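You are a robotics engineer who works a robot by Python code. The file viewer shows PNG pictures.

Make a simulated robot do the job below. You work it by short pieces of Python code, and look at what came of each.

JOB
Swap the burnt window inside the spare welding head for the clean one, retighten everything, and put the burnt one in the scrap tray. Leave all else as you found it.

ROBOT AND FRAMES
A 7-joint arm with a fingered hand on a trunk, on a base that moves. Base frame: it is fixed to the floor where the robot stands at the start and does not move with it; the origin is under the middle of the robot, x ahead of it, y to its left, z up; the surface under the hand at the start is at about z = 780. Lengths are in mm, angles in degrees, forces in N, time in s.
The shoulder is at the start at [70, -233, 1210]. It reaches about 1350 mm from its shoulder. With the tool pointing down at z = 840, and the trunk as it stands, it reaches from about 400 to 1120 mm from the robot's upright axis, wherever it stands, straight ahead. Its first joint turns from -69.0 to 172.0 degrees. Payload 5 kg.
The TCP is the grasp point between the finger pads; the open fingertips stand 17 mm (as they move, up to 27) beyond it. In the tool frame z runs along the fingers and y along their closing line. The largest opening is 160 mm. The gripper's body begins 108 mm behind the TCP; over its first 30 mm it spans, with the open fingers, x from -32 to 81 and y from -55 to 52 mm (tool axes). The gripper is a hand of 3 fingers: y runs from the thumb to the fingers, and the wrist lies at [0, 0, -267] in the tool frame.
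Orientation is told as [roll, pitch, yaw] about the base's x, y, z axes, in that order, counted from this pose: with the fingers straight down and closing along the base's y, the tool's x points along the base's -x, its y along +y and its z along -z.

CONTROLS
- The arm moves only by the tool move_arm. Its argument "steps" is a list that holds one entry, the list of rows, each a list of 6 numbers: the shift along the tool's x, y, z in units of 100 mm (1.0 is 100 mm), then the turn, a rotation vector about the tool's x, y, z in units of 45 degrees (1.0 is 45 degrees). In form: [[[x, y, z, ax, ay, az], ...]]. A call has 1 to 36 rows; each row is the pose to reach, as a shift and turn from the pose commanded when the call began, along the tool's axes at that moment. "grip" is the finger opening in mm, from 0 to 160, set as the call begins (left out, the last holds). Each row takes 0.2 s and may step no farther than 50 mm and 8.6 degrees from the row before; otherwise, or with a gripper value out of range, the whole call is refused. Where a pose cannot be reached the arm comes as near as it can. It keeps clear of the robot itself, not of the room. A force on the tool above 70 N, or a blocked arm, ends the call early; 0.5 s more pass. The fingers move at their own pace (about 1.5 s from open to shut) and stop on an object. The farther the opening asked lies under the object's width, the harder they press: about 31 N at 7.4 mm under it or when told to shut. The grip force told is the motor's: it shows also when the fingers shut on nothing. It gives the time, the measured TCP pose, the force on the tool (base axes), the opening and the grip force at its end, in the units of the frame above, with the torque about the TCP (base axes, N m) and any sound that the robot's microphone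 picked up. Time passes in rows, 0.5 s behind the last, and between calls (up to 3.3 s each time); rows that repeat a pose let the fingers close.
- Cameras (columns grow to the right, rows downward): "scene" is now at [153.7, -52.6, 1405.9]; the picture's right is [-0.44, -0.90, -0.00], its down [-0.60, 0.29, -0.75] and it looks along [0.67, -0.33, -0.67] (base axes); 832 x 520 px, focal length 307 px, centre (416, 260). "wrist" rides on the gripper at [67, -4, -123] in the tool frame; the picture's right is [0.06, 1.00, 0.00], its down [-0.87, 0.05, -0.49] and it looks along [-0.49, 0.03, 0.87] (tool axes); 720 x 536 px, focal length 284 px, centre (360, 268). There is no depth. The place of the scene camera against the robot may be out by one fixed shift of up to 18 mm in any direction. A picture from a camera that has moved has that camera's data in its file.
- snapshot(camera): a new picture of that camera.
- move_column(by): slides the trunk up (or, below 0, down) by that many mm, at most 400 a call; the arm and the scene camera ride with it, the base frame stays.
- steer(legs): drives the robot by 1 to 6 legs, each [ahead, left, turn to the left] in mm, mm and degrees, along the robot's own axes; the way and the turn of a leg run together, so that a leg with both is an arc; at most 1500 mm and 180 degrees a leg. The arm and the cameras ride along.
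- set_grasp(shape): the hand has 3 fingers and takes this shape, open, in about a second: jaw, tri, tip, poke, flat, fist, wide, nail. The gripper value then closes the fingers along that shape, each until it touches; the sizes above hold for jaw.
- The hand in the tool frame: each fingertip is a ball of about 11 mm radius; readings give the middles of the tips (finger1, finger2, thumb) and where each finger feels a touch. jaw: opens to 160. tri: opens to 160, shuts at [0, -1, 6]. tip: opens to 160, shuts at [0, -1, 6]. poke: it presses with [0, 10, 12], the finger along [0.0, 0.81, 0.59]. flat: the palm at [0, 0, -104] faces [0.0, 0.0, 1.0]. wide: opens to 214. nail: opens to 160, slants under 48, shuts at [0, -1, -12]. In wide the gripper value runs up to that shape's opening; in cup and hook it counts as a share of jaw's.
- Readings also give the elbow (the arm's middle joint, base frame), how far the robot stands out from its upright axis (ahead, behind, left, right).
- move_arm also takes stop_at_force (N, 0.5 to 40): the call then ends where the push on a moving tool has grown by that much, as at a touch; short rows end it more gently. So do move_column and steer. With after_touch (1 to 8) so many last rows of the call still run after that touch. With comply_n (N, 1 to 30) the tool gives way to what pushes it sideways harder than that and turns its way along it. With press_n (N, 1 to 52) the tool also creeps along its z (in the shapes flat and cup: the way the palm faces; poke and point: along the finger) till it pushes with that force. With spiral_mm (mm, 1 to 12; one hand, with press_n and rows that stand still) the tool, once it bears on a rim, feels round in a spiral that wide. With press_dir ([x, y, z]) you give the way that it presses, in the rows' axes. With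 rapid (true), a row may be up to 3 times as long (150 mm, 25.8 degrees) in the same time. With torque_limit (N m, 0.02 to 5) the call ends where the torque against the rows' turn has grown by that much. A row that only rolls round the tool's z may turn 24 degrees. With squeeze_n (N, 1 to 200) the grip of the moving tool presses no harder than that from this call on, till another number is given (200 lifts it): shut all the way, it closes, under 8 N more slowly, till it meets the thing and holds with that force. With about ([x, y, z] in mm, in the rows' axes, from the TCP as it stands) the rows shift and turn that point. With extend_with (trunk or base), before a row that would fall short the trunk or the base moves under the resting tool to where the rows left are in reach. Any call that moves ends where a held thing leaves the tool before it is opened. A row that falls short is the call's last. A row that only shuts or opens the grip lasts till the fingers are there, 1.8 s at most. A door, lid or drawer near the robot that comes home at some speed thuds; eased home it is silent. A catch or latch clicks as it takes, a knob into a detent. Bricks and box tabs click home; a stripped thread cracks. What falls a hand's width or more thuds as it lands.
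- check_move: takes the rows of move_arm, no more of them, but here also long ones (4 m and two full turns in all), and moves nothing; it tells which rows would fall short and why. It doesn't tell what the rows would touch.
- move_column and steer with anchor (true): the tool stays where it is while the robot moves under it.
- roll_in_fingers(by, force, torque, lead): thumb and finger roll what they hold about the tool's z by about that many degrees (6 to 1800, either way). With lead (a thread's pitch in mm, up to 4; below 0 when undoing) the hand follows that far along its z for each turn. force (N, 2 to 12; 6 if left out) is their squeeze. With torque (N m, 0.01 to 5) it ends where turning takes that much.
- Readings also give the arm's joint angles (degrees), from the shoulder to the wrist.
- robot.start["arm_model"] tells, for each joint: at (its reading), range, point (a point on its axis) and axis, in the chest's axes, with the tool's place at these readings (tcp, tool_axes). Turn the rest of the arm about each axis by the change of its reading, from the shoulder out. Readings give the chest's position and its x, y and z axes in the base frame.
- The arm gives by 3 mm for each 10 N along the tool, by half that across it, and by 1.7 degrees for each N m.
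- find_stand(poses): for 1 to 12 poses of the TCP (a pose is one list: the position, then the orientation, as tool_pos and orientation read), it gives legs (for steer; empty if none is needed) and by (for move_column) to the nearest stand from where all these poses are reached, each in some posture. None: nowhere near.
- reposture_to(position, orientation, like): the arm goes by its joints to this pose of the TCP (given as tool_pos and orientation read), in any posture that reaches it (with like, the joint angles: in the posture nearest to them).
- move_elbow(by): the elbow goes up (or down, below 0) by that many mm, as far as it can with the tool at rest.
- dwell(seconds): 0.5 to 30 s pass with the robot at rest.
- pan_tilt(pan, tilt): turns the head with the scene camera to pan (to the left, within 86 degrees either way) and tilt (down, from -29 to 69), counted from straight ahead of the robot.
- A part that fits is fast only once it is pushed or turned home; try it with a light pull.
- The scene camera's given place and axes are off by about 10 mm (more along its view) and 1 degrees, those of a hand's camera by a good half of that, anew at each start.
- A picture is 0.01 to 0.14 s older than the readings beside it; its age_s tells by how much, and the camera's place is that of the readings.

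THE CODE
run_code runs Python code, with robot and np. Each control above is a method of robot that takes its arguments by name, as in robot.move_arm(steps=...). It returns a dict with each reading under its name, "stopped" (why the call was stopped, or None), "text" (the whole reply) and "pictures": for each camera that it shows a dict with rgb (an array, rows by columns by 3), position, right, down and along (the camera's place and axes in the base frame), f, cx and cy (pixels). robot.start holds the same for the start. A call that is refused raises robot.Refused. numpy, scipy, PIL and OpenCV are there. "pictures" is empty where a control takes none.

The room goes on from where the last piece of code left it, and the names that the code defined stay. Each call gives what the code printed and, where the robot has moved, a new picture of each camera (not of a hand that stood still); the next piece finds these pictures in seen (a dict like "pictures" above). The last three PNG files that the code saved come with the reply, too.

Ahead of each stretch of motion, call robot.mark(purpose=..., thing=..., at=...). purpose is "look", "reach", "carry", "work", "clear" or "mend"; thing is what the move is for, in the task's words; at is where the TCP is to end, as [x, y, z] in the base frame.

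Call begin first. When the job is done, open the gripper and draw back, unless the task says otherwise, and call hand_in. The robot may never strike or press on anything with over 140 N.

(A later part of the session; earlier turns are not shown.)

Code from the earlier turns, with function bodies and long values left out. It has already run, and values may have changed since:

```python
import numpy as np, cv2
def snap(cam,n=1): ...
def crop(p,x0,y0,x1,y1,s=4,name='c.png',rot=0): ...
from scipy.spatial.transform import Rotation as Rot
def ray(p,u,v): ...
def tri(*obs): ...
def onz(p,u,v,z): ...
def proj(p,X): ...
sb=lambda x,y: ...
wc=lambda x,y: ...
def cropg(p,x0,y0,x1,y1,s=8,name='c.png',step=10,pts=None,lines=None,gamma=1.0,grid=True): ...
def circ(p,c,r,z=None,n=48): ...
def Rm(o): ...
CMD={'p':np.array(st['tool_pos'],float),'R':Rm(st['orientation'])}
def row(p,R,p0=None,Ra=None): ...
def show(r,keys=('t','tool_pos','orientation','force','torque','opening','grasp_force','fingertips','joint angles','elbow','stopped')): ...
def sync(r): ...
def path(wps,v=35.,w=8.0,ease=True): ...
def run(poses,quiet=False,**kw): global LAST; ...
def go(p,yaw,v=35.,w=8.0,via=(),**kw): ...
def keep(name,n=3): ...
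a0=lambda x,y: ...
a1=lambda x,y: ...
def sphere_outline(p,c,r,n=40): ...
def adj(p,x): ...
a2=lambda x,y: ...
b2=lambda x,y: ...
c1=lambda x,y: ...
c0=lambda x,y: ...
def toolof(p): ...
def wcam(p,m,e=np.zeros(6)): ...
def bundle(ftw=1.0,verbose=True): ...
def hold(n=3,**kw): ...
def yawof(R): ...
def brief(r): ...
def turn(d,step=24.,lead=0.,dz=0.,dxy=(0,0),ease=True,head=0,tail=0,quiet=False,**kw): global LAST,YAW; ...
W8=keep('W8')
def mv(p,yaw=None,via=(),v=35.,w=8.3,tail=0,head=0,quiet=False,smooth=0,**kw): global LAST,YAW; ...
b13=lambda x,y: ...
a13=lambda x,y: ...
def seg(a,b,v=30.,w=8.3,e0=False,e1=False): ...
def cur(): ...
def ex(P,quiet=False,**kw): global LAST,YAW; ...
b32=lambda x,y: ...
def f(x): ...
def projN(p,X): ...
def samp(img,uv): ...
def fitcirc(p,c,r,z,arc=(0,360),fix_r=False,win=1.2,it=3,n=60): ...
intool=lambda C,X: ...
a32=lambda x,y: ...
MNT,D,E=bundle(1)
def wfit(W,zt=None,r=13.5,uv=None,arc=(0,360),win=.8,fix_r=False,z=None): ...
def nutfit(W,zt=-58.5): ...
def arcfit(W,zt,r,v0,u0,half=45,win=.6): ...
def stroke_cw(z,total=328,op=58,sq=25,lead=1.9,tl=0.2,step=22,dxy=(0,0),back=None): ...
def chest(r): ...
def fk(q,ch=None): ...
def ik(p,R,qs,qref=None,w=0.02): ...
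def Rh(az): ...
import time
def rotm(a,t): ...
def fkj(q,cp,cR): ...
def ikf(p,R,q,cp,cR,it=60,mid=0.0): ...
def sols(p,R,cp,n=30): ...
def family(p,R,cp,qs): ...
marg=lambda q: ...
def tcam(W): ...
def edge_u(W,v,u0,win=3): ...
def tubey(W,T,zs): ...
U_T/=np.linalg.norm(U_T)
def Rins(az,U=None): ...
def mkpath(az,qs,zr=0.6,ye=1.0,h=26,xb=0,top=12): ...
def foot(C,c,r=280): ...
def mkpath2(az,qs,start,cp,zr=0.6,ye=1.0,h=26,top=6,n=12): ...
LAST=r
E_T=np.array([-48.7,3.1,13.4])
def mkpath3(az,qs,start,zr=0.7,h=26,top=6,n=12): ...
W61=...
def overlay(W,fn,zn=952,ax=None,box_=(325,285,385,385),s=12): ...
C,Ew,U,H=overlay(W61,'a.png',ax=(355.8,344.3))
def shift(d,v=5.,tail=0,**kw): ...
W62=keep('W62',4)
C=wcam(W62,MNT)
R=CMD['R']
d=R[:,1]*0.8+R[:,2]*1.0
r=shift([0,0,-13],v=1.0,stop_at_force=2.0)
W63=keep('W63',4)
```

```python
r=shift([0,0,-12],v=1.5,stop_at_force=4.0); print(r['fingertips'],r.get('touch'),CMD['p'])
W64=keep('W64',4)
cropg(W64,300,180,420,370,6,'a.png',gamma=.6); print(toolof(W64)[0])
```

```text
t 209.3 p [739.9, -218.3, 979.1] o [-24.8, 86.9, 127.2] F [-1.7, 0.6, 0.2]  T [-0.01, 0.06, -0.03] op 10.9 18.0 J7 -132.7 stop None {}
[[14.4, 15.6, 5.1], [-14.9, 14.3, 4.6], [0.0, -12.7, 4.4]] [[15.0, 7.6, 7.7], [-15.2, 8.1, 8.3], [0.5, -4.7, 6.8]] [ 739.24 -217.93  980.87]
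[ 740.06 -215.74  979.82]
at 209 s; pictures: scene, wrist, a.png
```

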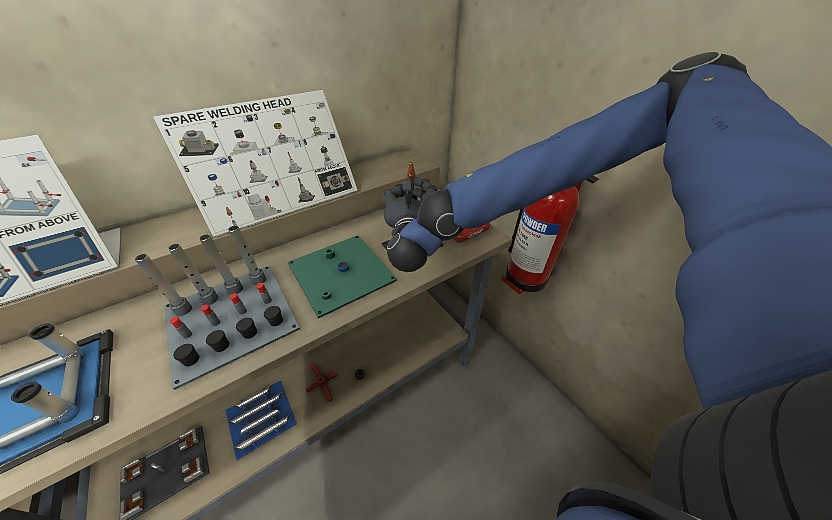

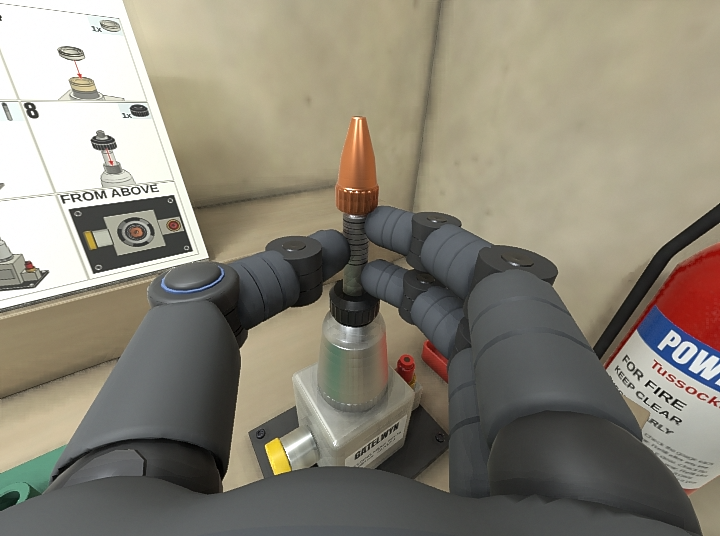

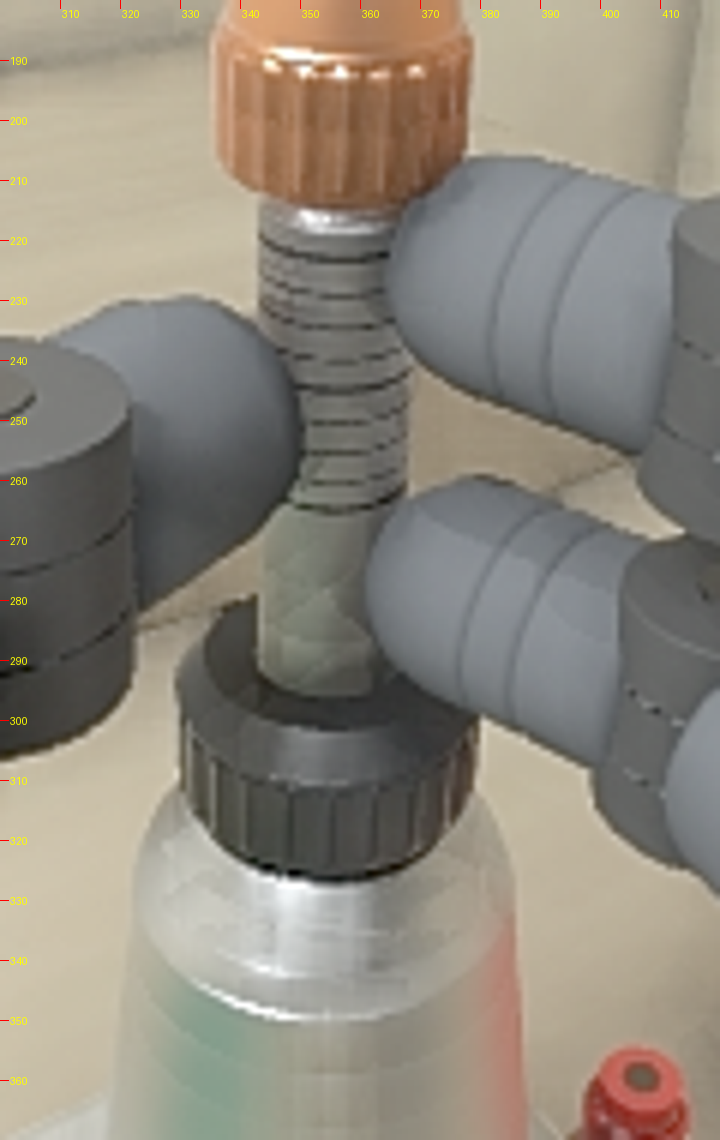

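```python
robot.mark(purpose='clear',thing='tube with nozzle',at=[float(x) for x in CMD['p']-CMD['R'][:,2]*45])
r=hold(2,grip=40,quiet=True); brief(r)
W65=keep('W65',4)
C=wcam(W65,MNT)
cropg(W65,300,100,420,370,4,'a.png',gamma=.7,lines=[circ(C,[749.2,-223.2],3,1039)])
cp,cR=chest(LAST); qc=np.array(LAST['joint angles'])
pa=CMD['p']-CMD['R'][:,2]*45+[0,0,8]
qa,e,_=ikf(pa,CMD['R'],qc,cp,cR)
PN=np.array([748.5,-223.2,1078.])
def clr(P):
    out=[]
    for p,R in P:
        Q=p+box2@R.T; rr=np.hypot(Q[:,0]-748.5,Q[:,1]+223)
        out.append(min(np.hypot(np.clip(rr-30,0,None),np.clip(Q[:,2]-952,0,None)).min(),np.hypot(np.clip(rr-11,0,None),np.clip(Q[:,2]-1043,0,None)).min()))
    return np.array(out)
box2=np.array([[x,y,z] for x in(-35,0,35) for y in(-70,-35,0,35,70) for z in(-260,-167,-110,-60)]+[[x,y,z] for x in(-28,0,28) for y in(-55,-22,22,55) for z in(-20,19)]+[[81,0,-125]])
for yaw in (200,215):
    qb,e,pts=ikf(PN,Rm([0,0,yaw]),np.array([120,48,-125,100,-68,25,-150.]),cp,cR); print(yaw,qa.round(),qb.round(),e,pts[3].round())
    WP=[(pa,CMD['R'].copy())]
    for t in np.linspace(0,1,13)[1:]:
        p,R,_,_=fkj(qa+(qb-qa)*t,cp,cR); pj=p.copy()
        p[2]=pa[2]+(PN[2]+14-pa[2])*np.sin(min(1,t/0.55)*np.pi/2)
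        s=np.clip((t-0.3)/0.7,0,1); p[:2]=pa[:2]+(PN[:2]-pa[:2])*s
        if t==1: p,R=PN,Rm([0,0,yaw])
        WP.append((p,R))
    P=path(WP,v=25,w=7.5); print(len(P),clr(P).round())
    q=qc.copy()
    for p,R in P[::3]:
        q,e,pts=ikf(p,R,q,cp,cR); print('  ',p.round(),q.round(),round(e,1),pts[3].round())
    print(robot.check_move(steps=[[row(p,R) for p,R in P]])['text'])
```

```text
t 210.7 p [740.0, -218.1, 979.0] o [-25.1, 86.9, 127.0] F [1.1, 0.5, -0.6] [-0.17, -0.18, -0.17] T [0.03, 0.0, -0.02] op 39.9 0.1 J7 -132.6 stop None {}
200 [  98.   55. -123.  135.  -18. -108. -137.] [ 131.   41. -127.   93.  -81.   29. -156.] 0.04156950525746004 [ 369. -433. 1467.]
18 [ 2. 10. 25. 24. 25. 25. 30. 32. 34. 36. 37. 37. 34. 32. 31. 31. 24. 19.]
   [ 729. -212.  984.] [ 100.   55. -124.  131.  -20. -104. -133.] 0.1 [ 366. -526. 1235.]
   [ 700. -197. 1019.] [ 104.   61. -122.  138.  -22.  -95. -145.] 0.2 [ 315. -560. 1251.]
   [ 701. -197. 1064.] [ 120.   59. -120.  140.  -72.  -63. -113.] 0.3 [ 303. -548. 1341.]
   [ 712. -204. 1090.] [ 127.   61. -115.  133.  -72.  -33. -135.] 0.0 [ 272. -557. 1369.]
   [ 727. -212. 1092.] [ 129.   54. -114.  119.  -79.   -8. -145.] 0.0 [ 306. -519. 1411.]
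   [ 741. -219. 1092.] [ 130.   46. -120.  101.  -83.   16. -153.] 0.3 [ 350. -463. 1450.]
would fall short: row 6, 7, 8, 9, 10, 11, 12, 13, 14, 15, 16, 17, 18 (row 6: joint 7 at its end (1 is at the shoulder); short by 12.0 mm and 6.0 degrees; another posture of the arm reaches the last pose; with extend_with the robot looks for a place from which the rows are in reach)
fingertips at the last pose, as now bent (base frame): [[773.0, -247.0, 1071.0], [745.0, -257.0, 1071.0], [738.0, -195.0, 1072.0]]
215 [  98.   55. -123.  135.  -18. -108. -137.] [ 131.   41. -129.   93.  -80.   29. -171.] 0.02693770744359546 [ 368. -430. 1474.]
19 [ 2.  9. 24. 24. 26. 24. 28. 31. 32. 35. 37. 36. 36. 34. 32. 31. 31. 24. 19.]
   [ 729. -212.  984.] [ 100.   55. -124.  131.  -20. -104. -133.] 0.1 [ 366. -526. 1235.]
   [ 700. -197. 1016.] [ 104.   60. -123.  138.  -22.  -96. -144.] 0.3 [ 321. -556. 1250.]
   [ 700. -197. 1058.] [ 119.   57. -121.  140.  -76.  -67. -108.] 0.3 [ 322. -536. 1344.]
   [ 709. -202. 1086.] [ 126.   62. -115.  135.  -71.  -40. -138.] 0.1 [ 269. -563. 1356.]
   [ 722. -209. 1092.] [ 129.   57. -114.  124.  -76.  -15. -151.] 0.0 [ 291. -535. 1397.]
   [ 736. -217. 1092.] [ 128.   49. -115.  107.  -83.    7. -163.] 0.3 [ 338. -485. 1431.]
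   [ 748. -223. 1078.] [ 130.   42. -127.   93.  -81.   29. -171.] 1.7 [ 370. -434. 1466.]
would fall short: row 6, 7, 8, 9, 10, 11, 12, 13, 14, 15, 16, 17, 18, 19 (row 6: joint 7 at its end (1 is at the shoulder); short by 7.0 mm and 4.0 degrees; another posture of the arm reaches the last pose; with extend_with the robot looks for a place from which the rows are in reach)
fingertips at the last pose, as now bent (base frame): [[778.0, -240.0, 1071.0], [754.0, -257.0, 1071.0], [731.0, -198.0, 1072.0]]
at 211 s; pictures: scene, wrist, a.png
```

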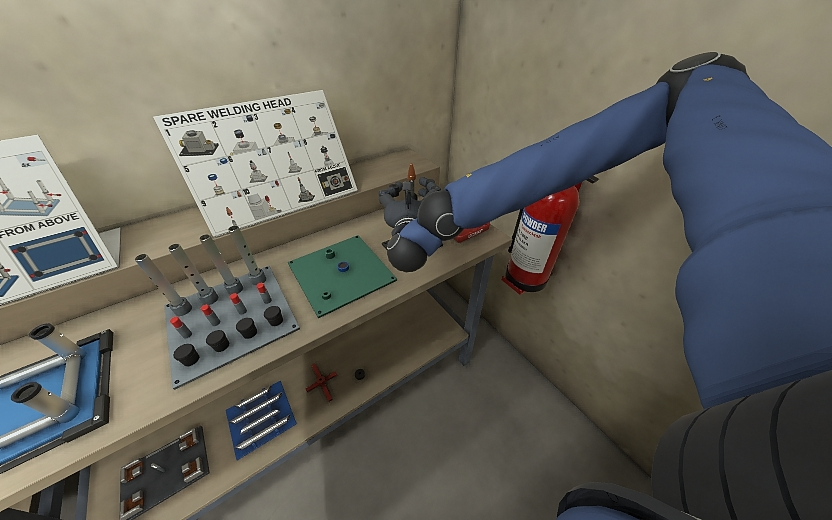

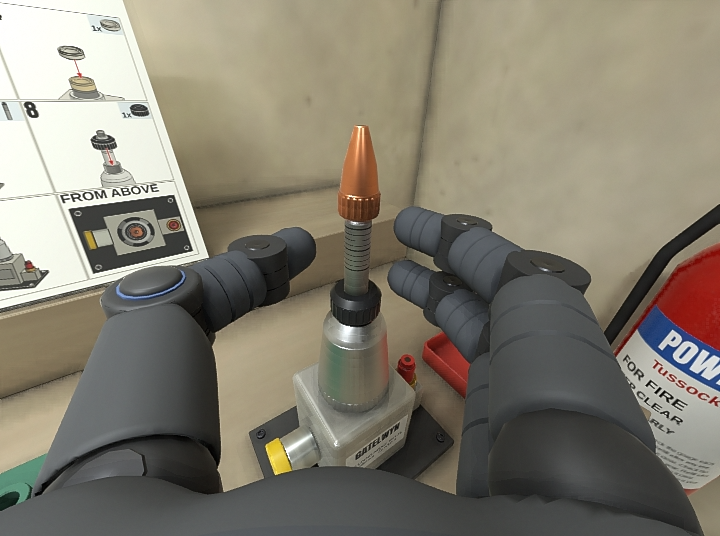

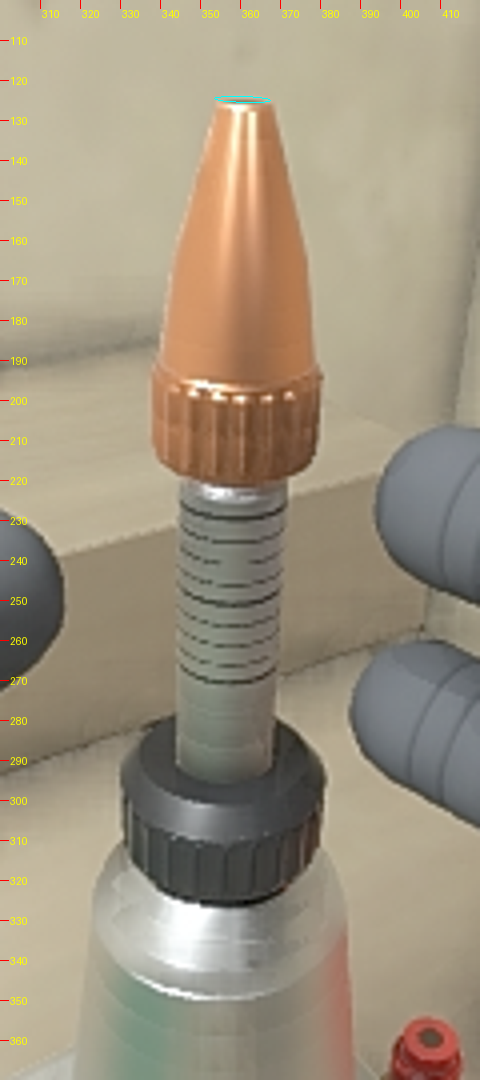

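```python
CAND={}
for yaw in (110,140,170,190):
  for qs in ([120,48,-125,100,-68,25,-150.],):
    qs=np.array(qs); qs[6]=-156+(200-yaw)
    qb,e,pts=ikf(PN,Rm([0,0,yaw]),qs,cp,cR)
    for zr,back in ((0.55,45),(0.8,38)):
        pa=CMD['p']-CMD['R'][:,2]*back+[0,0,4]; qa,e,_=ikf(pa,CMD['R'],qc,cp,cR)
        for mode in (0,1):
            WP=[(pa,CMD['R'].copy())]
            for t in np.linspace(0,1,13)[1:]:
                q=qa+(qb-qa)*t
                if mode==1: q[4]=qa[4]+(qb[4]-qa[4])*min(1,t*1.6); q[6]=qa[6]+(qb[6]-qa[6])*t+35*np.sin(np.pi*t)
                p,R,_,_=fkj(q,cp,cR)
                p[2]=pa[2]+(PN[2]+10-pa[2])*np.sin(min(1,t/zr)*np.pi/2)
                s=np.clip((t-0.35)/0.65,0,1); p[:2]=pa[:2]+(PN[:2]-pa[:2])*s
                if t==1: p,R=PN,Rm([0,0,yaw])
                WP.append((p,R))
            P=path(WP,v=25,w=7.5); CAND[(yaw,zr,mode)]=P
            print(yaw,zr,mode,len(P),'clr',clr(P)[2:].min().round(),robot.check_move(steps=[[row(p,R) for p,R in P]+[row(PN-[0,0,55],Rm([0,0,yaw]))]])['text'][:110].replace('\n',' | '))
```

```text
110 0.55 0 19 clr 19.0 would fall short: row 5, 6, 7, 8, 9, 10, 11, 12, 13, 14, 15, 16, 17, 18, 19, 20 (row 5: the arm can't take tha
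110 0.55 1 19 clr 18.0 would fall short: row 6, 7, 8, 9, 10, 11, 12, 13, 14, 15, 16, 17, 18, 19, 20 (row 6: joint 7 at its end (1 is 
110 0.8 0 18 clr 17.0 would fall short: row 5, 6, 7, 8, 9, 10, 11, 12, 13, 14, 15, 16, 17, 18, 19 (row 5: the arm can't take that po
110 0.8 1 18 clr 15.0 would fall short: row 6, 7, 8, 9, 10, 11, 12, 13, 14, 15, 16, 17, 18, 19 (row 6: joint 7 at its end (1 is at t
140 0.55 0 17 clr 19.0 would fall short: row 5, 6, 7, 8, 9, 10, 11, 12, 13, 14, 15, 16, 17, 18 (row 5: joint 7 at its end (1 is at th
140 0.55 1 18 clr 19.0 would fall short: row 6, 7, 8, 9, 10, 11, 12, 13, 14, 15, 16, 17, 18, 19 (row 6: joint 7 at its end (1 is at t
140 0.8 0 17 clr 16.0 would fall short: row 5, 6, 7, 8, 9, 10, 11, 12, 13, 14, 15, 16, 17, 18 (row 5: joint 7 at its end (1 is at th
140 0.8 1 17 clr 17.0 would fall short: row 5, 6, 7, 8, 9, 10, 11, 12, 13, 14, 15, 16, 17, 18 (row 5: joint 7 at its end (1 is at th
170 0.55 0 17 clr 19.0 would fall short: row 5, 6, 7, 8, 9, 10, 11, 12, 13, 14, 15, 16, 17, 18 (row 5: joint 7 at its end (1 is at th
170 0.55 1 18 clr 19.0 would fall short: row 5, 6, 7, 8, 9, 10, 11, 12, 13, 14, 15, 16, 17, 18, 19 (row 5: joint 7 at its end (1 is a
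170 0.8 0 17 clr 14.0 would fall short: row 5, 6, 7, 8, 9, 10, 11, 12, 13, 14, 15, 16, 17, 18 (row 5: joint 7 at its end (1 is at th
170 0.8 1 17 clr 17.0 would fall short: row 5, 6, 7, 8, 9, 10, 11, 12, 13, 14, 15, 16, 17, 18 (row 5: the arm can't take that pose f
190 0.55 0 18 clr 19.0 would fall short: row 6, 7, 8, 9, 10, 11, 12, 13, 14, 15, 16, 17, 18, 19 (row 6: joint 7 at its end (1 is at t
190 0.55 1 18 clr 19.0 would fall short: row 5, 6, 7, 8, 9, 10, 11, 12, 13, 14, 15, 16, 17, 18, 19 (row 5: the arm can't take that po
190 0.8 0 17 clr 14.0 would fall short: row 6, 7, 8, 9, 10, 11, 12, 13, 14, 15, 16, 17, 18 (row 6: joint 7 at its end (1 is at the s
190 0.8 1 18 clr 16.0 would fall short: row 5, 6, 7, 8, 9, 10, 11, 12, 13, 14, 15, 16, 17, 18, 19 (row 5: the arm can't take that po
at 211 s; pictures: scene, wrist
```

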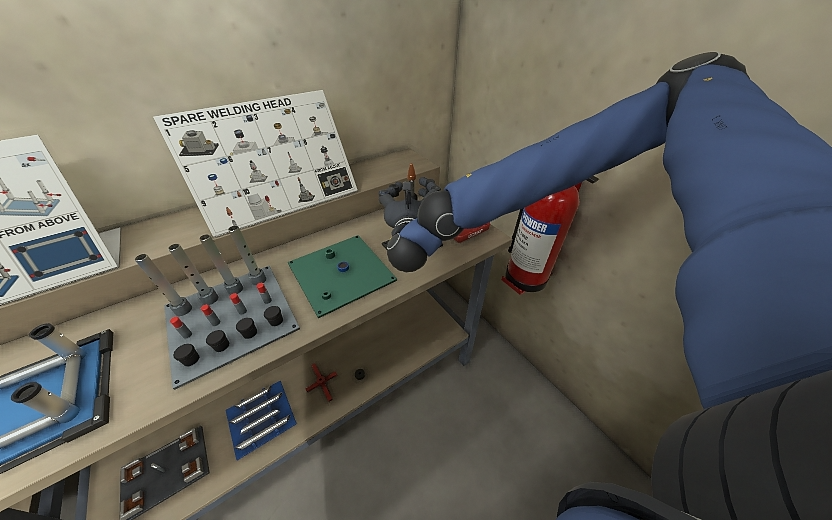

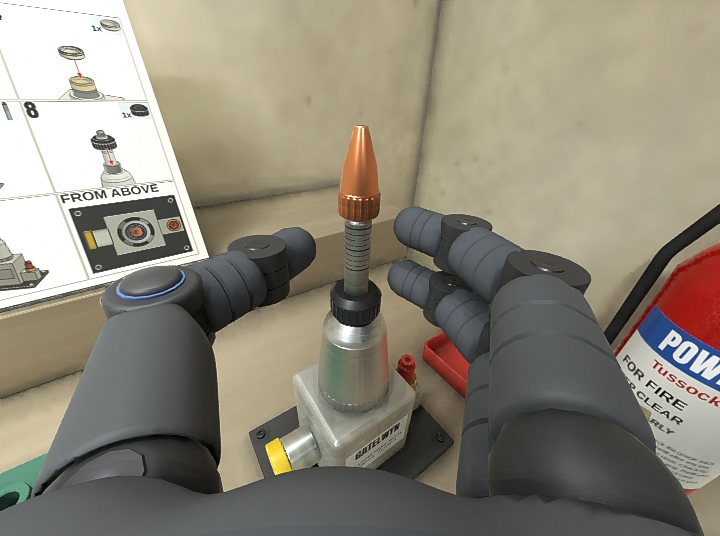

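```python
pa=CMD['p']-CMD['R'][:,2]*40+[0,0,0]; qa,e,_=ikf(pa,CMD['R'],qc,cp,cR); dk=pa-fkj(qa,cp,cR)[0]
res=[]; rng=np.random.default_rng(1); t0=time.time()
for trial in range(400):
    yaw=rng.choice([120,150,180]); qs=np.array([120,48,-125,100,-68,25,-156+(200-yaw)],float)
    qb,e,pts=ikf(PN+[0,0,6],Rm([0,0,yaw]),qs,cp,cR)
    q1=qa+(qb-qa)*0.35+rng.normal(0,[6,6,6,5,10,4,10]); q1[5]=rng.uniform(-75,-55)
    pv=np.array([rng.uniform(680,720),rng.uniform(-200,-130),rng.uniform(1000,1070)])
    # put the via's TCP at pv with the first four joints
    for k in range(8):
        p,R,_,J=fkj(q1,cp,cR); q1[:4]+=np.linalg.pinv(J[:3,:4])@(pv-p)
    if marg(q1)<7: continue
    Q=[qa+(q1-qa)*t for t in np.linspace(0,1,7)[1:]]+[q1+(qb-q1)*t for t in np.linspace(0,1,9)[1:]]
    FK=[fkj(q,cp,cR) for q in Q]; WP=[(f[0].copy(),f[1]) for f in FK]
    for i in range(6,14):
        s=(i-5)/8; WP[i][0][:]=pv+(PN+[0,0,6]-pv)*np.array([s,s,min(1,s*1.8)])
    c_=clr(WP).min(); ey=min(f[2][3][1] for f in FK)
    if c_<20 or ey<-580: continue
    L=sum(np.linalg.norm(WP[i+1][0]-WP[i][0]) for i in range(13))+np.linalg.norm(WP[0][0]-pa)
    Aw=sum(np.degrees(Rot.from_matrix(WP[i][1].T@WP[i+1][1]).magnitude()) for i in range(13))
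    res.append((L+2*Aw-0.6*yaw,yaw,c_,q1,[(pa,CMD['R'].copy())]+WP))
res.sort(key=lambda a:a[0]); print(len(res),time.time()-t0)
good=[]
for sc,yaw,c_,q1,WP in res[:25]:
    P=path(WP,v=25,w=7.5)
    t=robot.check_move(steps=[[row(p,R) for p,R in P]+[row(PN-[0,0,55],Rm([0,0,yaw]))]])['text']
    print(round(sc),yaw,round(c_),q1.round(),len(P),t[:30].replace('\n',' | '))
    if t.startswith('every'): good.append((yaw,P,q1))
```

```text
0 2.4213101863861084
at 211 s; pictures: none, as the robot has not moved
```

```python
res=[]; rng=np.random.default_rng(1); t0=time.time(); why=[]
for trial in range(900):
    yaw=rng.choice([120,150,180]); qs=np.array([120,48,-125,100,-68,25,-156+(200-yaw)],float)
    qb,e,pts=ikf(PN+[0,0,6],Rm([0,0,yaw]),qs,cp,cR)
    q1=qa+(qb-qa)*0.3+rng.normal(0,[6,6,6,5,10,4,10]); q1[5]=rng.uniform(-78,-55)
    pv=np.array([rng.uniform(680,740),rng.uniform(-200,-120),rng.uniform(1000,1080)])
    for k in range(8):
        p,R,_,J=fkj(q1,cp,cR); q1[:4]+=np.linalg.pinv(J[:3,:4])@(pv-p)
    if marg(q1)<4: why.append(('m',marg(q1))); continue
    Q=[qa+(q1-qa)*t for t in np.linspace(0,1,7)[1:]]+[q1+(qb-q1)*t for t in np.linspace(0,1,9)[1:]]
    FK=[fkj(q,cp,cR) for q in Q]; WP=[(f[0].copy(),f[1]) for f in FK]
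    for i in range(6,14):
        s=(i-5)/8; WP[i][0][:]=pv+(PN+[0,0,6]-pv)*np.array([s*s,s*s,min(1,s*1.8)])
    c_=clr(WP).min(); ey=min(f[2][3][1] for f in FK)
    if c_<16 or ey<-590: why.append(('c',c_,ey)); continue
    L=sum(np.linalg.norm(WP[i+1][0]-WP[i][0]) for i in range(13))+np.linalg.norm(WP[0][0]-pa)
    Aw=sum(np.degrees(Rot.from_matrix(WP[i][1].T@WP[i+1][1]).magnitude()) for i in range(13))
    res.append((L+2*Aw-0.6*yaw,yaw,c_,q1,[(pa,CMD['R'].copy())]+WP))
res.sort(key=lambda a:a[0]); print(len(res),time.time()-t0,why[:8])
good=[]
for sc,yaw,c_,q1,WP in res[:25]:
    P=path(WP,v=25,w=7.5)
    t=robot.check_move(steps=[[row(p,R) for p,R in P]+[row(PN-[0,0,55],Rm([0,0,yaw]))]])['text']
    print(round(sc),yaw,round(c_),q1.round(),WP[6][0].round(),len(P),t[:30].replace('\n',' | '))
    if t.startswith('every'): good.append((yaw,P,q1))
```

```text
0 10.353315114974976 [('m', np.float64(1.318689679379844)), ('c', np.float64(2.1681427123049826), np.float64(-568.5357447096771)), ('c', np.float64(0.0), np.float64(-577.9850401450562)), ('c', np.float64(0.0), np.float64(-539.6748660527896)), ('c', np.float64(5.19401319807173), np.float64(-544.6746886854196)), ('c', np.float64(7.607762504999403), np.float64(-550.2090888098678)), ('c', np.float64(0.0), np.float64(-556.754116764647)), ('c', np.float64(0.0), np.float64(-564.7538383865103))]
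at 211 s; pictures: none, as the robot has not moved
```

```python
dk=np.array(LAST['tool_pos'])-fkj(qc,cp,cR)[0]; print(dk)
pa=CMD['p']-CMD['R'][:,2]*42; qa,e,_=ikf(pa-dk,CMD['R'],qc,cp,cR); print(qa.round())
good=[]
for yaw in (130,160,190):
  qs=np.array([120,48,-125,100,-68,25,-156+(200-yaw)],float)
  qb,e,pts=ikf(PN-dk,Rm([0,0,yaw]),qs,cp,cR)
  for a5 in (1.0,1.8):
    for zdel in (0.0,0.2):
      for side in (0,50):
        WP=[(pa,CMD['R'].copy())]; ey=0; mg=99
        for t in np.linspace(0,1,15)[1:]:
            q=qa+(qb-qa)*t; q[4]=qa[4]+(qb[4]-qa[4])*min(1,t*a5)
            s=np.clip((t-0.5)/0.5,0,1); u=np.clip((t-zdel)/(0.7-zdel),0,1)
            pt=np.r_[pa[:2]+(PN[:2]-pa[:2])*s+np.array([.3,.95])*side*np.sin(np.pi*t),pa[2]+(PN[2]+8-pa[2])*np.sin(u*np.pi/2)]
            if t==1: pt=PN
            for k in range(6):
                p,R,pts,J=fkj(q,cp,cR); q[:4]+=np.linalg.pinv(J[:3,:4])@(pt-dk-p)
            WP.append((pt,R if t<1 else Rm([0,0,yaw]))); ey=min(ey,pts[3][1]); mg=min(mg,marg(q))
        P=path(WP,v=25,w=7.5)
        t=robot.check_move(steps=[[row(p,R) for p,R in P]+[row(PN-[0,0,55],Rm([0,0,yaw]))]])['text']
        print(len(good),yaw,a5,zdel,side,len(P),'clr',round(clr(P)[2:].min()),'ey',round(ey),'m',round(mg),t[:40].replace('\n',' | '))
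        if t.startswith('every'): good.append((yaw,P))
```

```text
[ 3.84 -3.01 -6.55]
[  98.   55. -123.  135.  -18. -108. -137.]
0 130 1.0 0.0 0 19 clr 15 ey -604 m 2 every row is in reach | fingertips at the 
1 130 1.0 0.0 50 19 clr 12 ey -580 m 2 every row is in reach | fingertips at the 
2 130 1.0 0.2 0 19 clr 10 ey -602 m 2 every row is in reach | fingertips at the 
3 130 1.0 0.2 50 19 clr 1 ey -577 m 2 every row is in reach | fingertips at the 
4 130 1.8 0.0 0 21 clr 16 ey -579 m 2 every row is in reach | fingertips at the 
5 130 1.8 0.0 50 22 clr 11 ey -560 m 2 every row is in reach | fingertips at the 
6 130 1.8 0.2 0 21 clr 10 ey -574 m 2 every row is in reach | fingertips at the 
7 130 1.8 0.2 50 22 clr 4 ey -553 m 2 every row is in reach | fingertips at the 
8 160 1.0 0.0 0 18 clr 16 ey -604 m 2 would fall short: row 5 (row 5: the arm 
8 160 1.0 0.0 50 18 clr 10 ey -580 m 2 every row is in reach | fingertips at the 
9 160 1.0 0.2 0 18 clr 10 ey -602 m 2 every row is in reach | fingertips at the 
10 160 1.0 0.2 50 19 clr 2 ey -577 m 2 every row is in reach | fingertips at the 
11 160 1.8 0.0 0 21 clr 16 ey -579 m 2 every row is in reach | fingertips at the 
12 160 1.8 0.0 50 22 clr 12 ey -560 m 2 every row is in reach | fingertips at the 
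13 160 1.8 0.2 0 21 clr 10 ey -574 m 2 every row is in reach | fingertips at the 
14 160 1.8 0.2 50 21 clr 5 ey -553 m 2 every row is in reach | fingertips at the 
15 190 1.0 0.0 0 18 clr 17 ey -604 m 2 would fall short: row 5 (row 5: the arm 
15 190 1.0 0.0 50 19 clr 10 ey -580 m 2 every row is in reach | fingertips at the 
16 190 1.0 0.2 0 18 clr 10 ey -602 m 2 every row is in reach | fingertips at the 
17 190 1.0 0.2 50 19 clr 4 ey -577 m 2 every row is in reach | fingertips at the 
18 190 1.8 0.0 0 21 clr 16 ey -579 m 2 would fall short: row 6 (row 6: the arm 
18 190 1.8 0.0 50 22 clr 10 ey -560 m 2 every row is in reach | fingertips at the 
19 190 1.8 0.2 0 21 clr 11 ey -574 m 2 every row is in reach | fingertips at the 
20 190 1.8 0.2 50 22 clr 5 ey -553 m 2 every row is in reach | fingertips at the
at 211 s; pictures: scene, wrist
```

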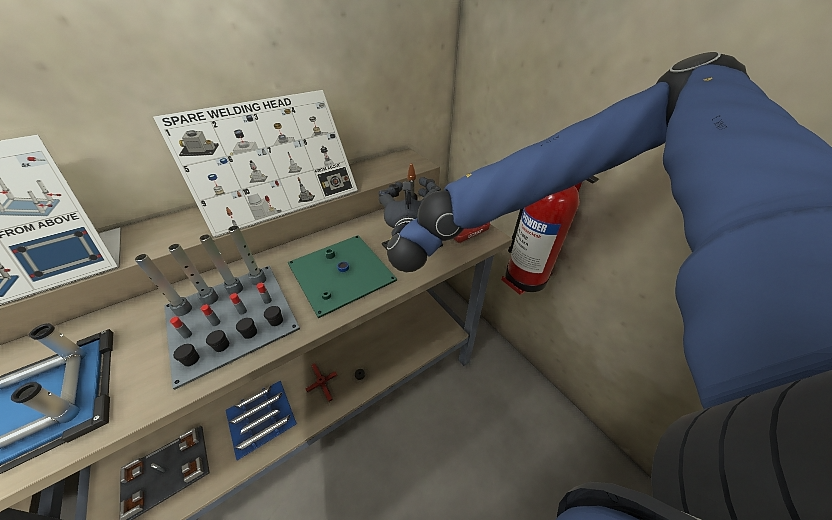

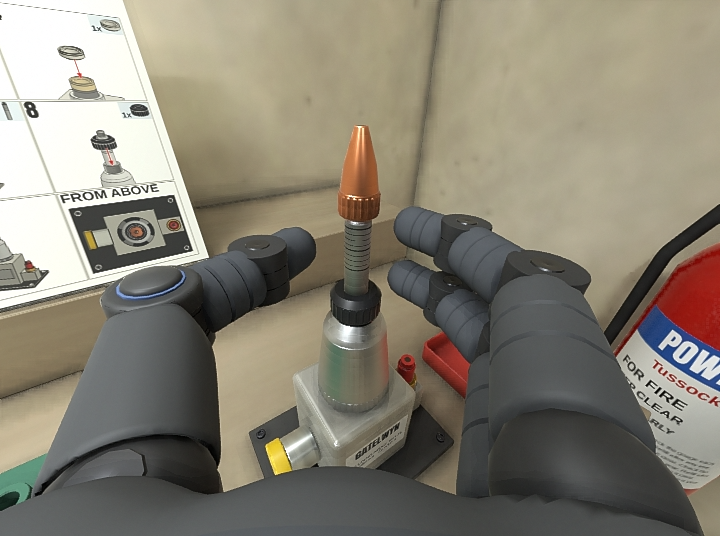

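```python
yaw,P=good[11]; print(yaw,clr(P).round())
assert yaw==160
robot.mark(purpose='reach',thing='copper nozzle',at=[748.5,-223,1024])
r=run(P[:7],quiet=True); print(r['tool_pos'],P[6][0],r['joint angles'],r['elbow'],r['force'],r['stopped'])
t=robot.check_move(steps=[[row(p,R) for p,R in P[7:]]])['text']; print(t[:100])
if t.startswith('every') and not r['stopped'] and r['elbow'][1]>-620:
    r=run(P[7:]); YAW=160.
    W66=keep('W66',4)
    cropg(W66,300,140,410,260,8,'a.png',gamma=.7)
```

```text
160 [ 0.  6. 16. 20. 17. 20. 20. 25. 31. 36. 39. 36. 33. 31. 28. 27. 26. 25. 24. 21. 19.]
[702.9, -197.2, 1049.8] [ 702.19 -198.25 1050.81] [135.2, 57.2, -143.4, 140.2, -42.7, -64.6, -129.1] [269.1, -544.0, 1404.3] [0.3, -0.1, 0.2] None
every row is in reach
fingertips at the last pose, as now bent (base frame): [[753.0, -257.0, 1072.0
t: 217.8
tool_pos: [748.7, -224.8, 1076.2]
orientation: [0.2, 0.0, 160.2]
force: [0.4, 0.1, 1.0]
torque: [-0.03, 0.0, 0.0]
opening: 40.0
grasp_force: 0.1
shape: tri
fingertips: [[15.1, 30.6, 5.8], [-15.1, 29.5, 5.7], [-0.1, -31.7, 4.7]]
joint angles: [133.0, 40.3, -130.6, 94.0, -78.4, 30.2, -115.1]
elbow: [364.2, -425.7, 1483.0]
joints allow a turn about the tool's z of: [280.0, -60.0]
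trunk travel left (down, up): [-588.0, 352.0]
robot x, y, heading: [-50.9, 148.4, 0.0]
stands out: [889.0, 280.0, 280.0, 683.0]
chest position: [-45.0, 145.3, 1198.1]
chest axes: [[1.0, 0.0, -0.0044], [0.0, 1.0, 0.0045], [0.0044, -0.0045, 1.0]]
head pan, tilt: [-26.0, 41.4]
at 218 s; pictures: scene, wrist, a.png
```

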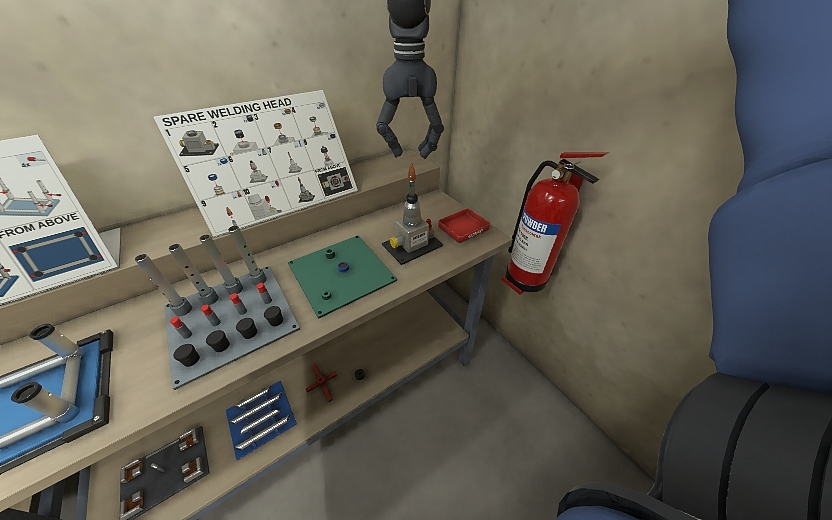

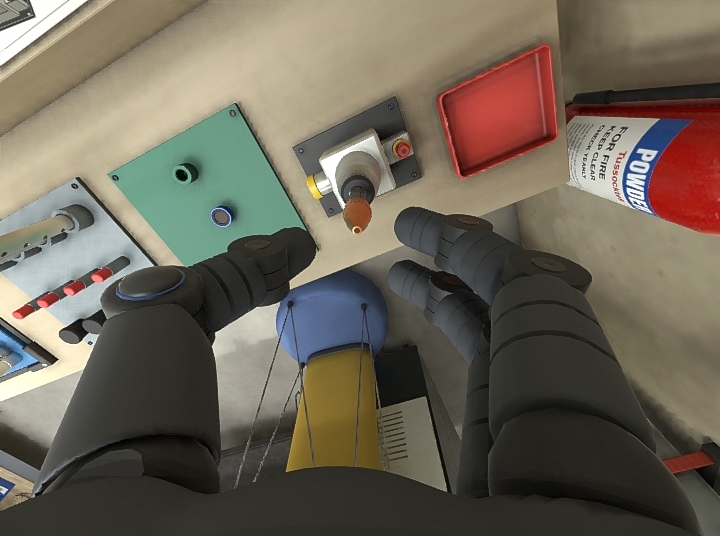

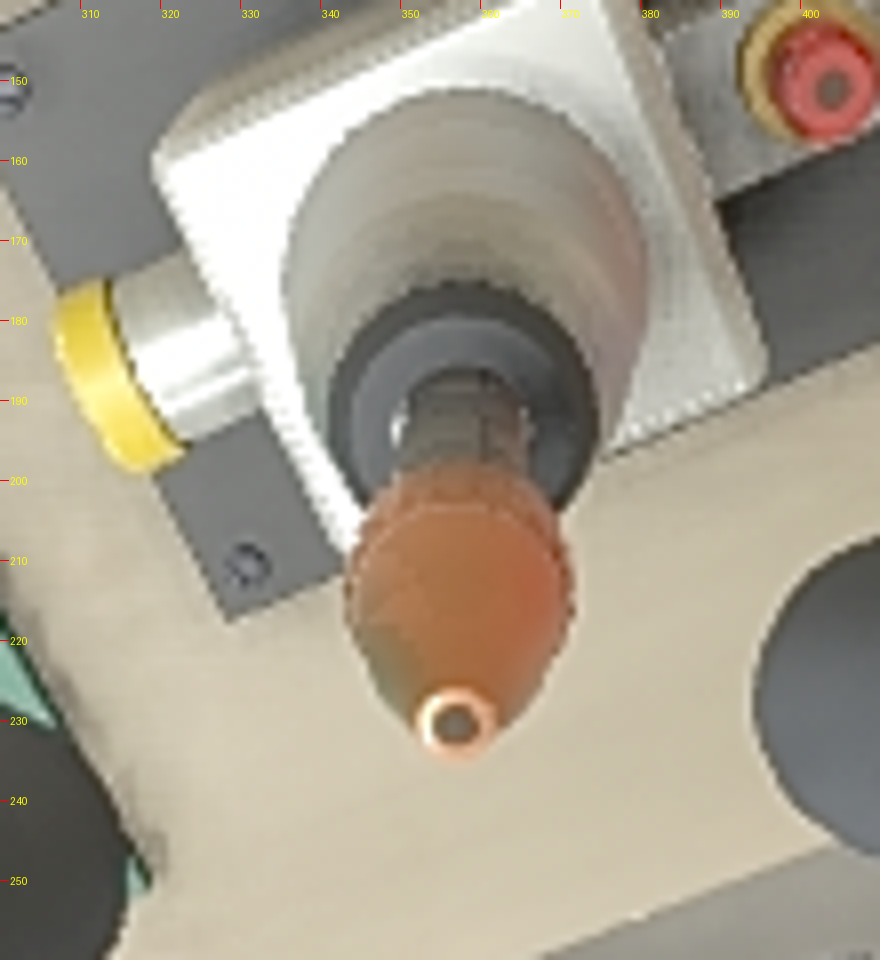

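```python
C=wcam(W66,MNT); print(C['tp'],LAST['tool_pos'],CMD['p'])
zt=(C['tp'][2]+LAST['tool_pos'][2])/2
tipw=onz(C,357.0,230.5,C['tp'][2]-(zt-1039)); print('tip',intool(C,tipw),tipw-C['tp'])
X,rr,e=fitcirc(C,onz(C,357.9,193.5,C['tp'][2]-(zt-948.5)),15,C['tp'][2]-(zt-948.5),arc=(-120,80),win=1.2); print('nut',intool(C,X),X-C['tp'],rr,e)
off=((tipw-C['tp'])[:2]*0.6+(X-C['tp'])[:2]*0.4); print(off)
CMD['R']=Rm([0,0,YAW])
c=cur(); tgt=np.r_[c[:2]+off,1025.0,208]
r=ex(seg(c,tgt,v=12,e0=True,e1=True),grip=30)
W67=keep('W67',4); C=wcam(W67,MNT); print(C['tp'],CMD['p'])
cropg(W67,290,170,430,300,7,'a.png',gamma=.7); cropg(W8,290,170,430,300,7,'b.png',gamma=.7)
```

```text
[ 748.21 -221.03 1076.48] [748.7, -224.8, 1076.2] [ 748.5 -223.2 1078. ]
tip [-0.35  2.04 37.35] [ -1.06  -1.92 -37.34]
nut [ -0.22   1.73 127.85] [  -0.95   -1.92 -127.84] 15.295873071550105 0.11885001052701938
[-1.02 -1.92]
t 219.7 p [747.4, -224.8, 1024.1] o [0.0, 0.1, -151.9] F [-0.5, 0.6, -0.4]  T [0.0, 0.02, -0.02] op 29.6 0.1 J7 -159.4 stop None {}
[ 747.51 -222.68 1022.99] [ 747.48 -225.12 1025.  ]
at 220 s; pictures: scene, wrist, a.png, b.png
```

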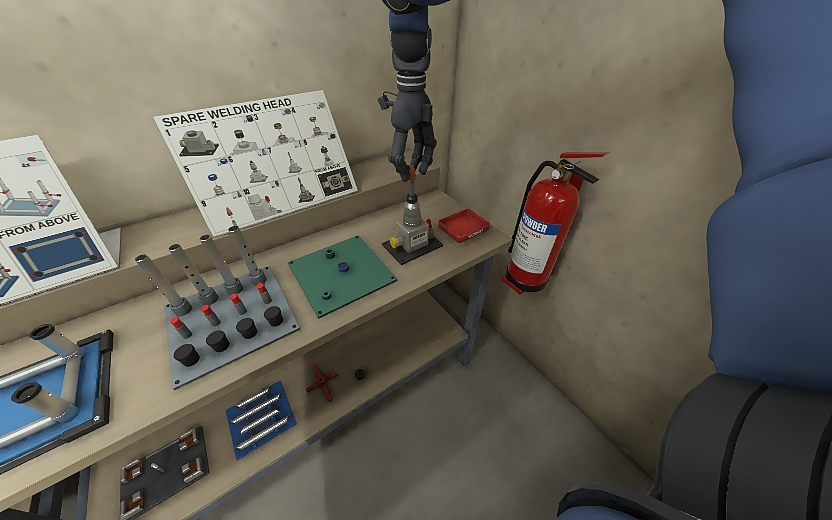

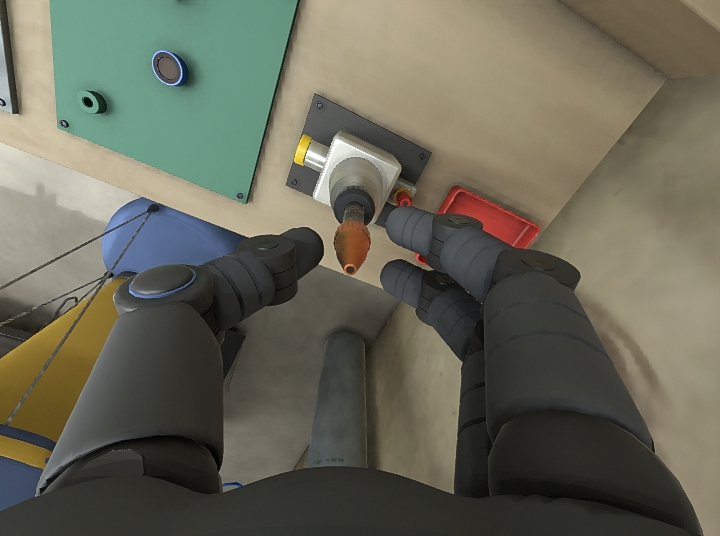

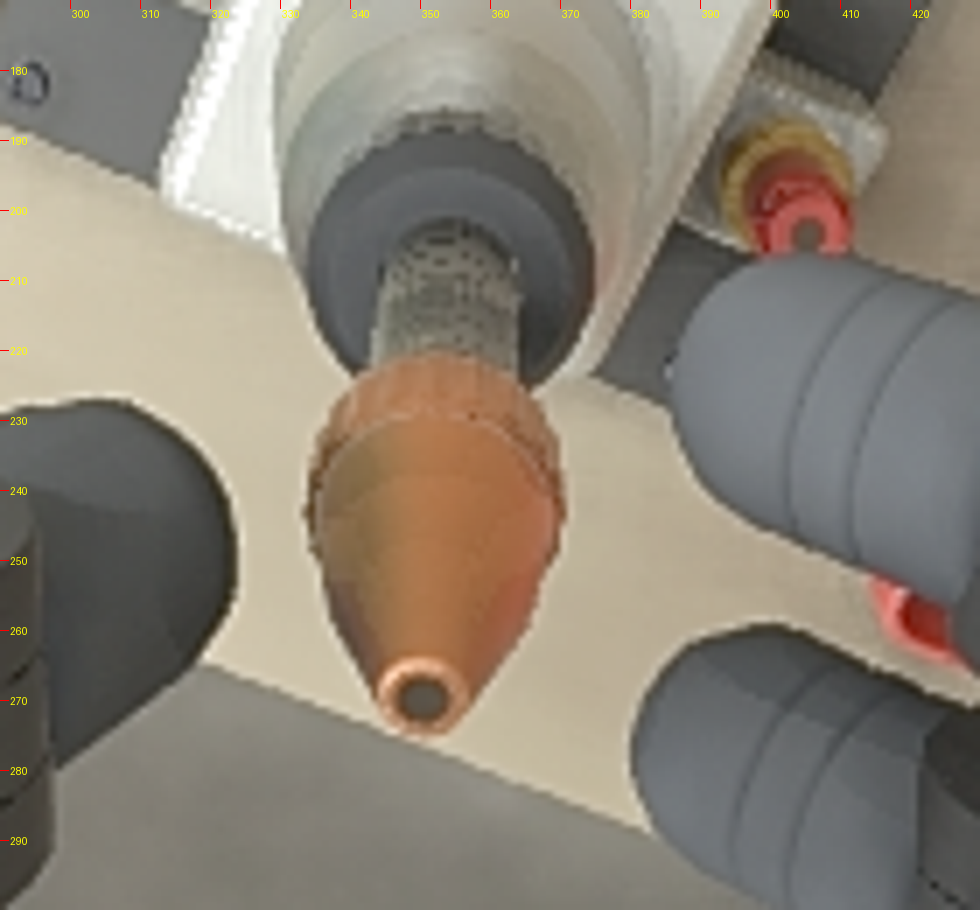

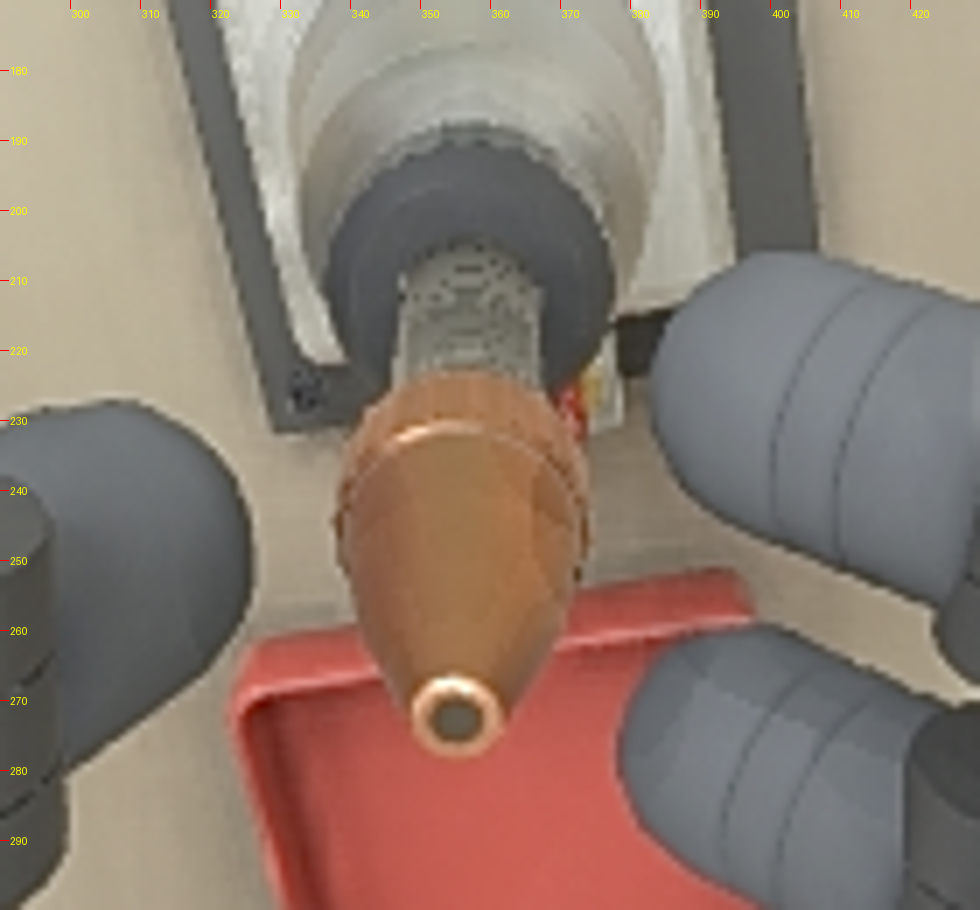

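```python
c=cur(); d=CMD['R']@np.array([0.3,-0.8,0])
robot.mark(purpose='reach',thing='copper nozzle',at=[748,-223,1007])
r=ex(seg(c,np.r_[c[:2]+d[:2],1008.5,c[3]],v=7,e1=True),quiet=True)
r=hold(2,grip=0,squeeze_n=22,quiet=True); brief(r); print(r['fingertips'],r.get('touch'))
W68=keep('W68',4)
robot.mark(purpose='work',thing='tube: push home',at=[748,-223,1005])
c=cur()
r=ex(seg(c,c+[0,0,-8,0],v=0.7),stop_at_force=11); print(r['text'])
W69=keep('W69',4)
cropg(W68,290,180,430,320,7,'a.png',gamma=.7); cropg(W69,290,180,430,320,7,'b.png',gamma=.7); print(toolof(W68)[0],toolof(W69)[0],CMD['p'])
```

```text
t 222.4 p [747.0, -223.9, 1006.7] o [-0.2, 0.1, -151.9] F [-0.9, 1.5, 0.5] [-0.1, 0.59, 0.31] T [0.02, 0.0, -0.01] op 8.0 21.8 J7 -158.8 stop None {}
[[14.9, 12.5, 5.1], [-14.7, 14.0, 6.3], [0.3, -16.0, 5.6]] [[8.6, 8.2, 6.0], [-8.2, 9.2, 6.2], [-0.8, -7.6, 5.0]]
t 225.0 p [748.4, -223.3, 1006.3] o [-0.2, 0.2, -151.9] F [-1.0, 1.4, 2.7]  T [0.0, 0.0, -0.02] op 8.6 22.2 J7 -158.8 stop stopped in row 11: the force on the tool changed by as much as was asked; the commanded pose now lies on the row's line, as far along as the tool got {}
t: 225.0
tool_pos: [748.4, -223.3, 1006.3]
orientation: [-0.2, 0.2, -151.9]
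force: [-1.0, 1.4, 2.7]
torque: [0.0, 0.0, -0.02]
opening: 8.6
grasp_force: 22.2
shape: tri
fingertips: [[14.8, 11.8, 6.1], [-14.7, 14.0, 6.3], [-0.2, -15.6, 3.5]]
touch: [[9.1, 7.3, 6.0], [-9.4, 8.5, 5.2], [-1.3, -6.8, 5.2]]
joint angles: [131.3, 40.3, -136.0, 97.0, -69.8, 27.8, -158.8]
elbow: [373.2, -426.4, 1472.1]
joints allow a turn about the tool's z of: [330.0, -10.0]
trunk travel left (down, up): [-589.0, 351.0]
robot x, y, heading: [-50.9, 148.4, 0.0]
stands out: [880.0, 280.0, 280.0, 685.0]
chest position: [-45.4, 145.7, 1198.4]
chest axes: [[1.0, 0.0, -0.0041], [0.0, 1.0, 0.0042], [0.0041, -0.0042, 1.0]]
head pan, tilt: [-26.0, 41.4]
stopped in row 11: the force on the tool changed by as much as was asked; the commanded pose now lies on the row's line, as far along as the tool got
[ 746.76 -222.63 1008.27] [ 746.79 -222.55 1005.59] [ 747.37 -224.27 1006.3 ]
at 225 s; pictures: scene, wrist, a.png, b.png
```

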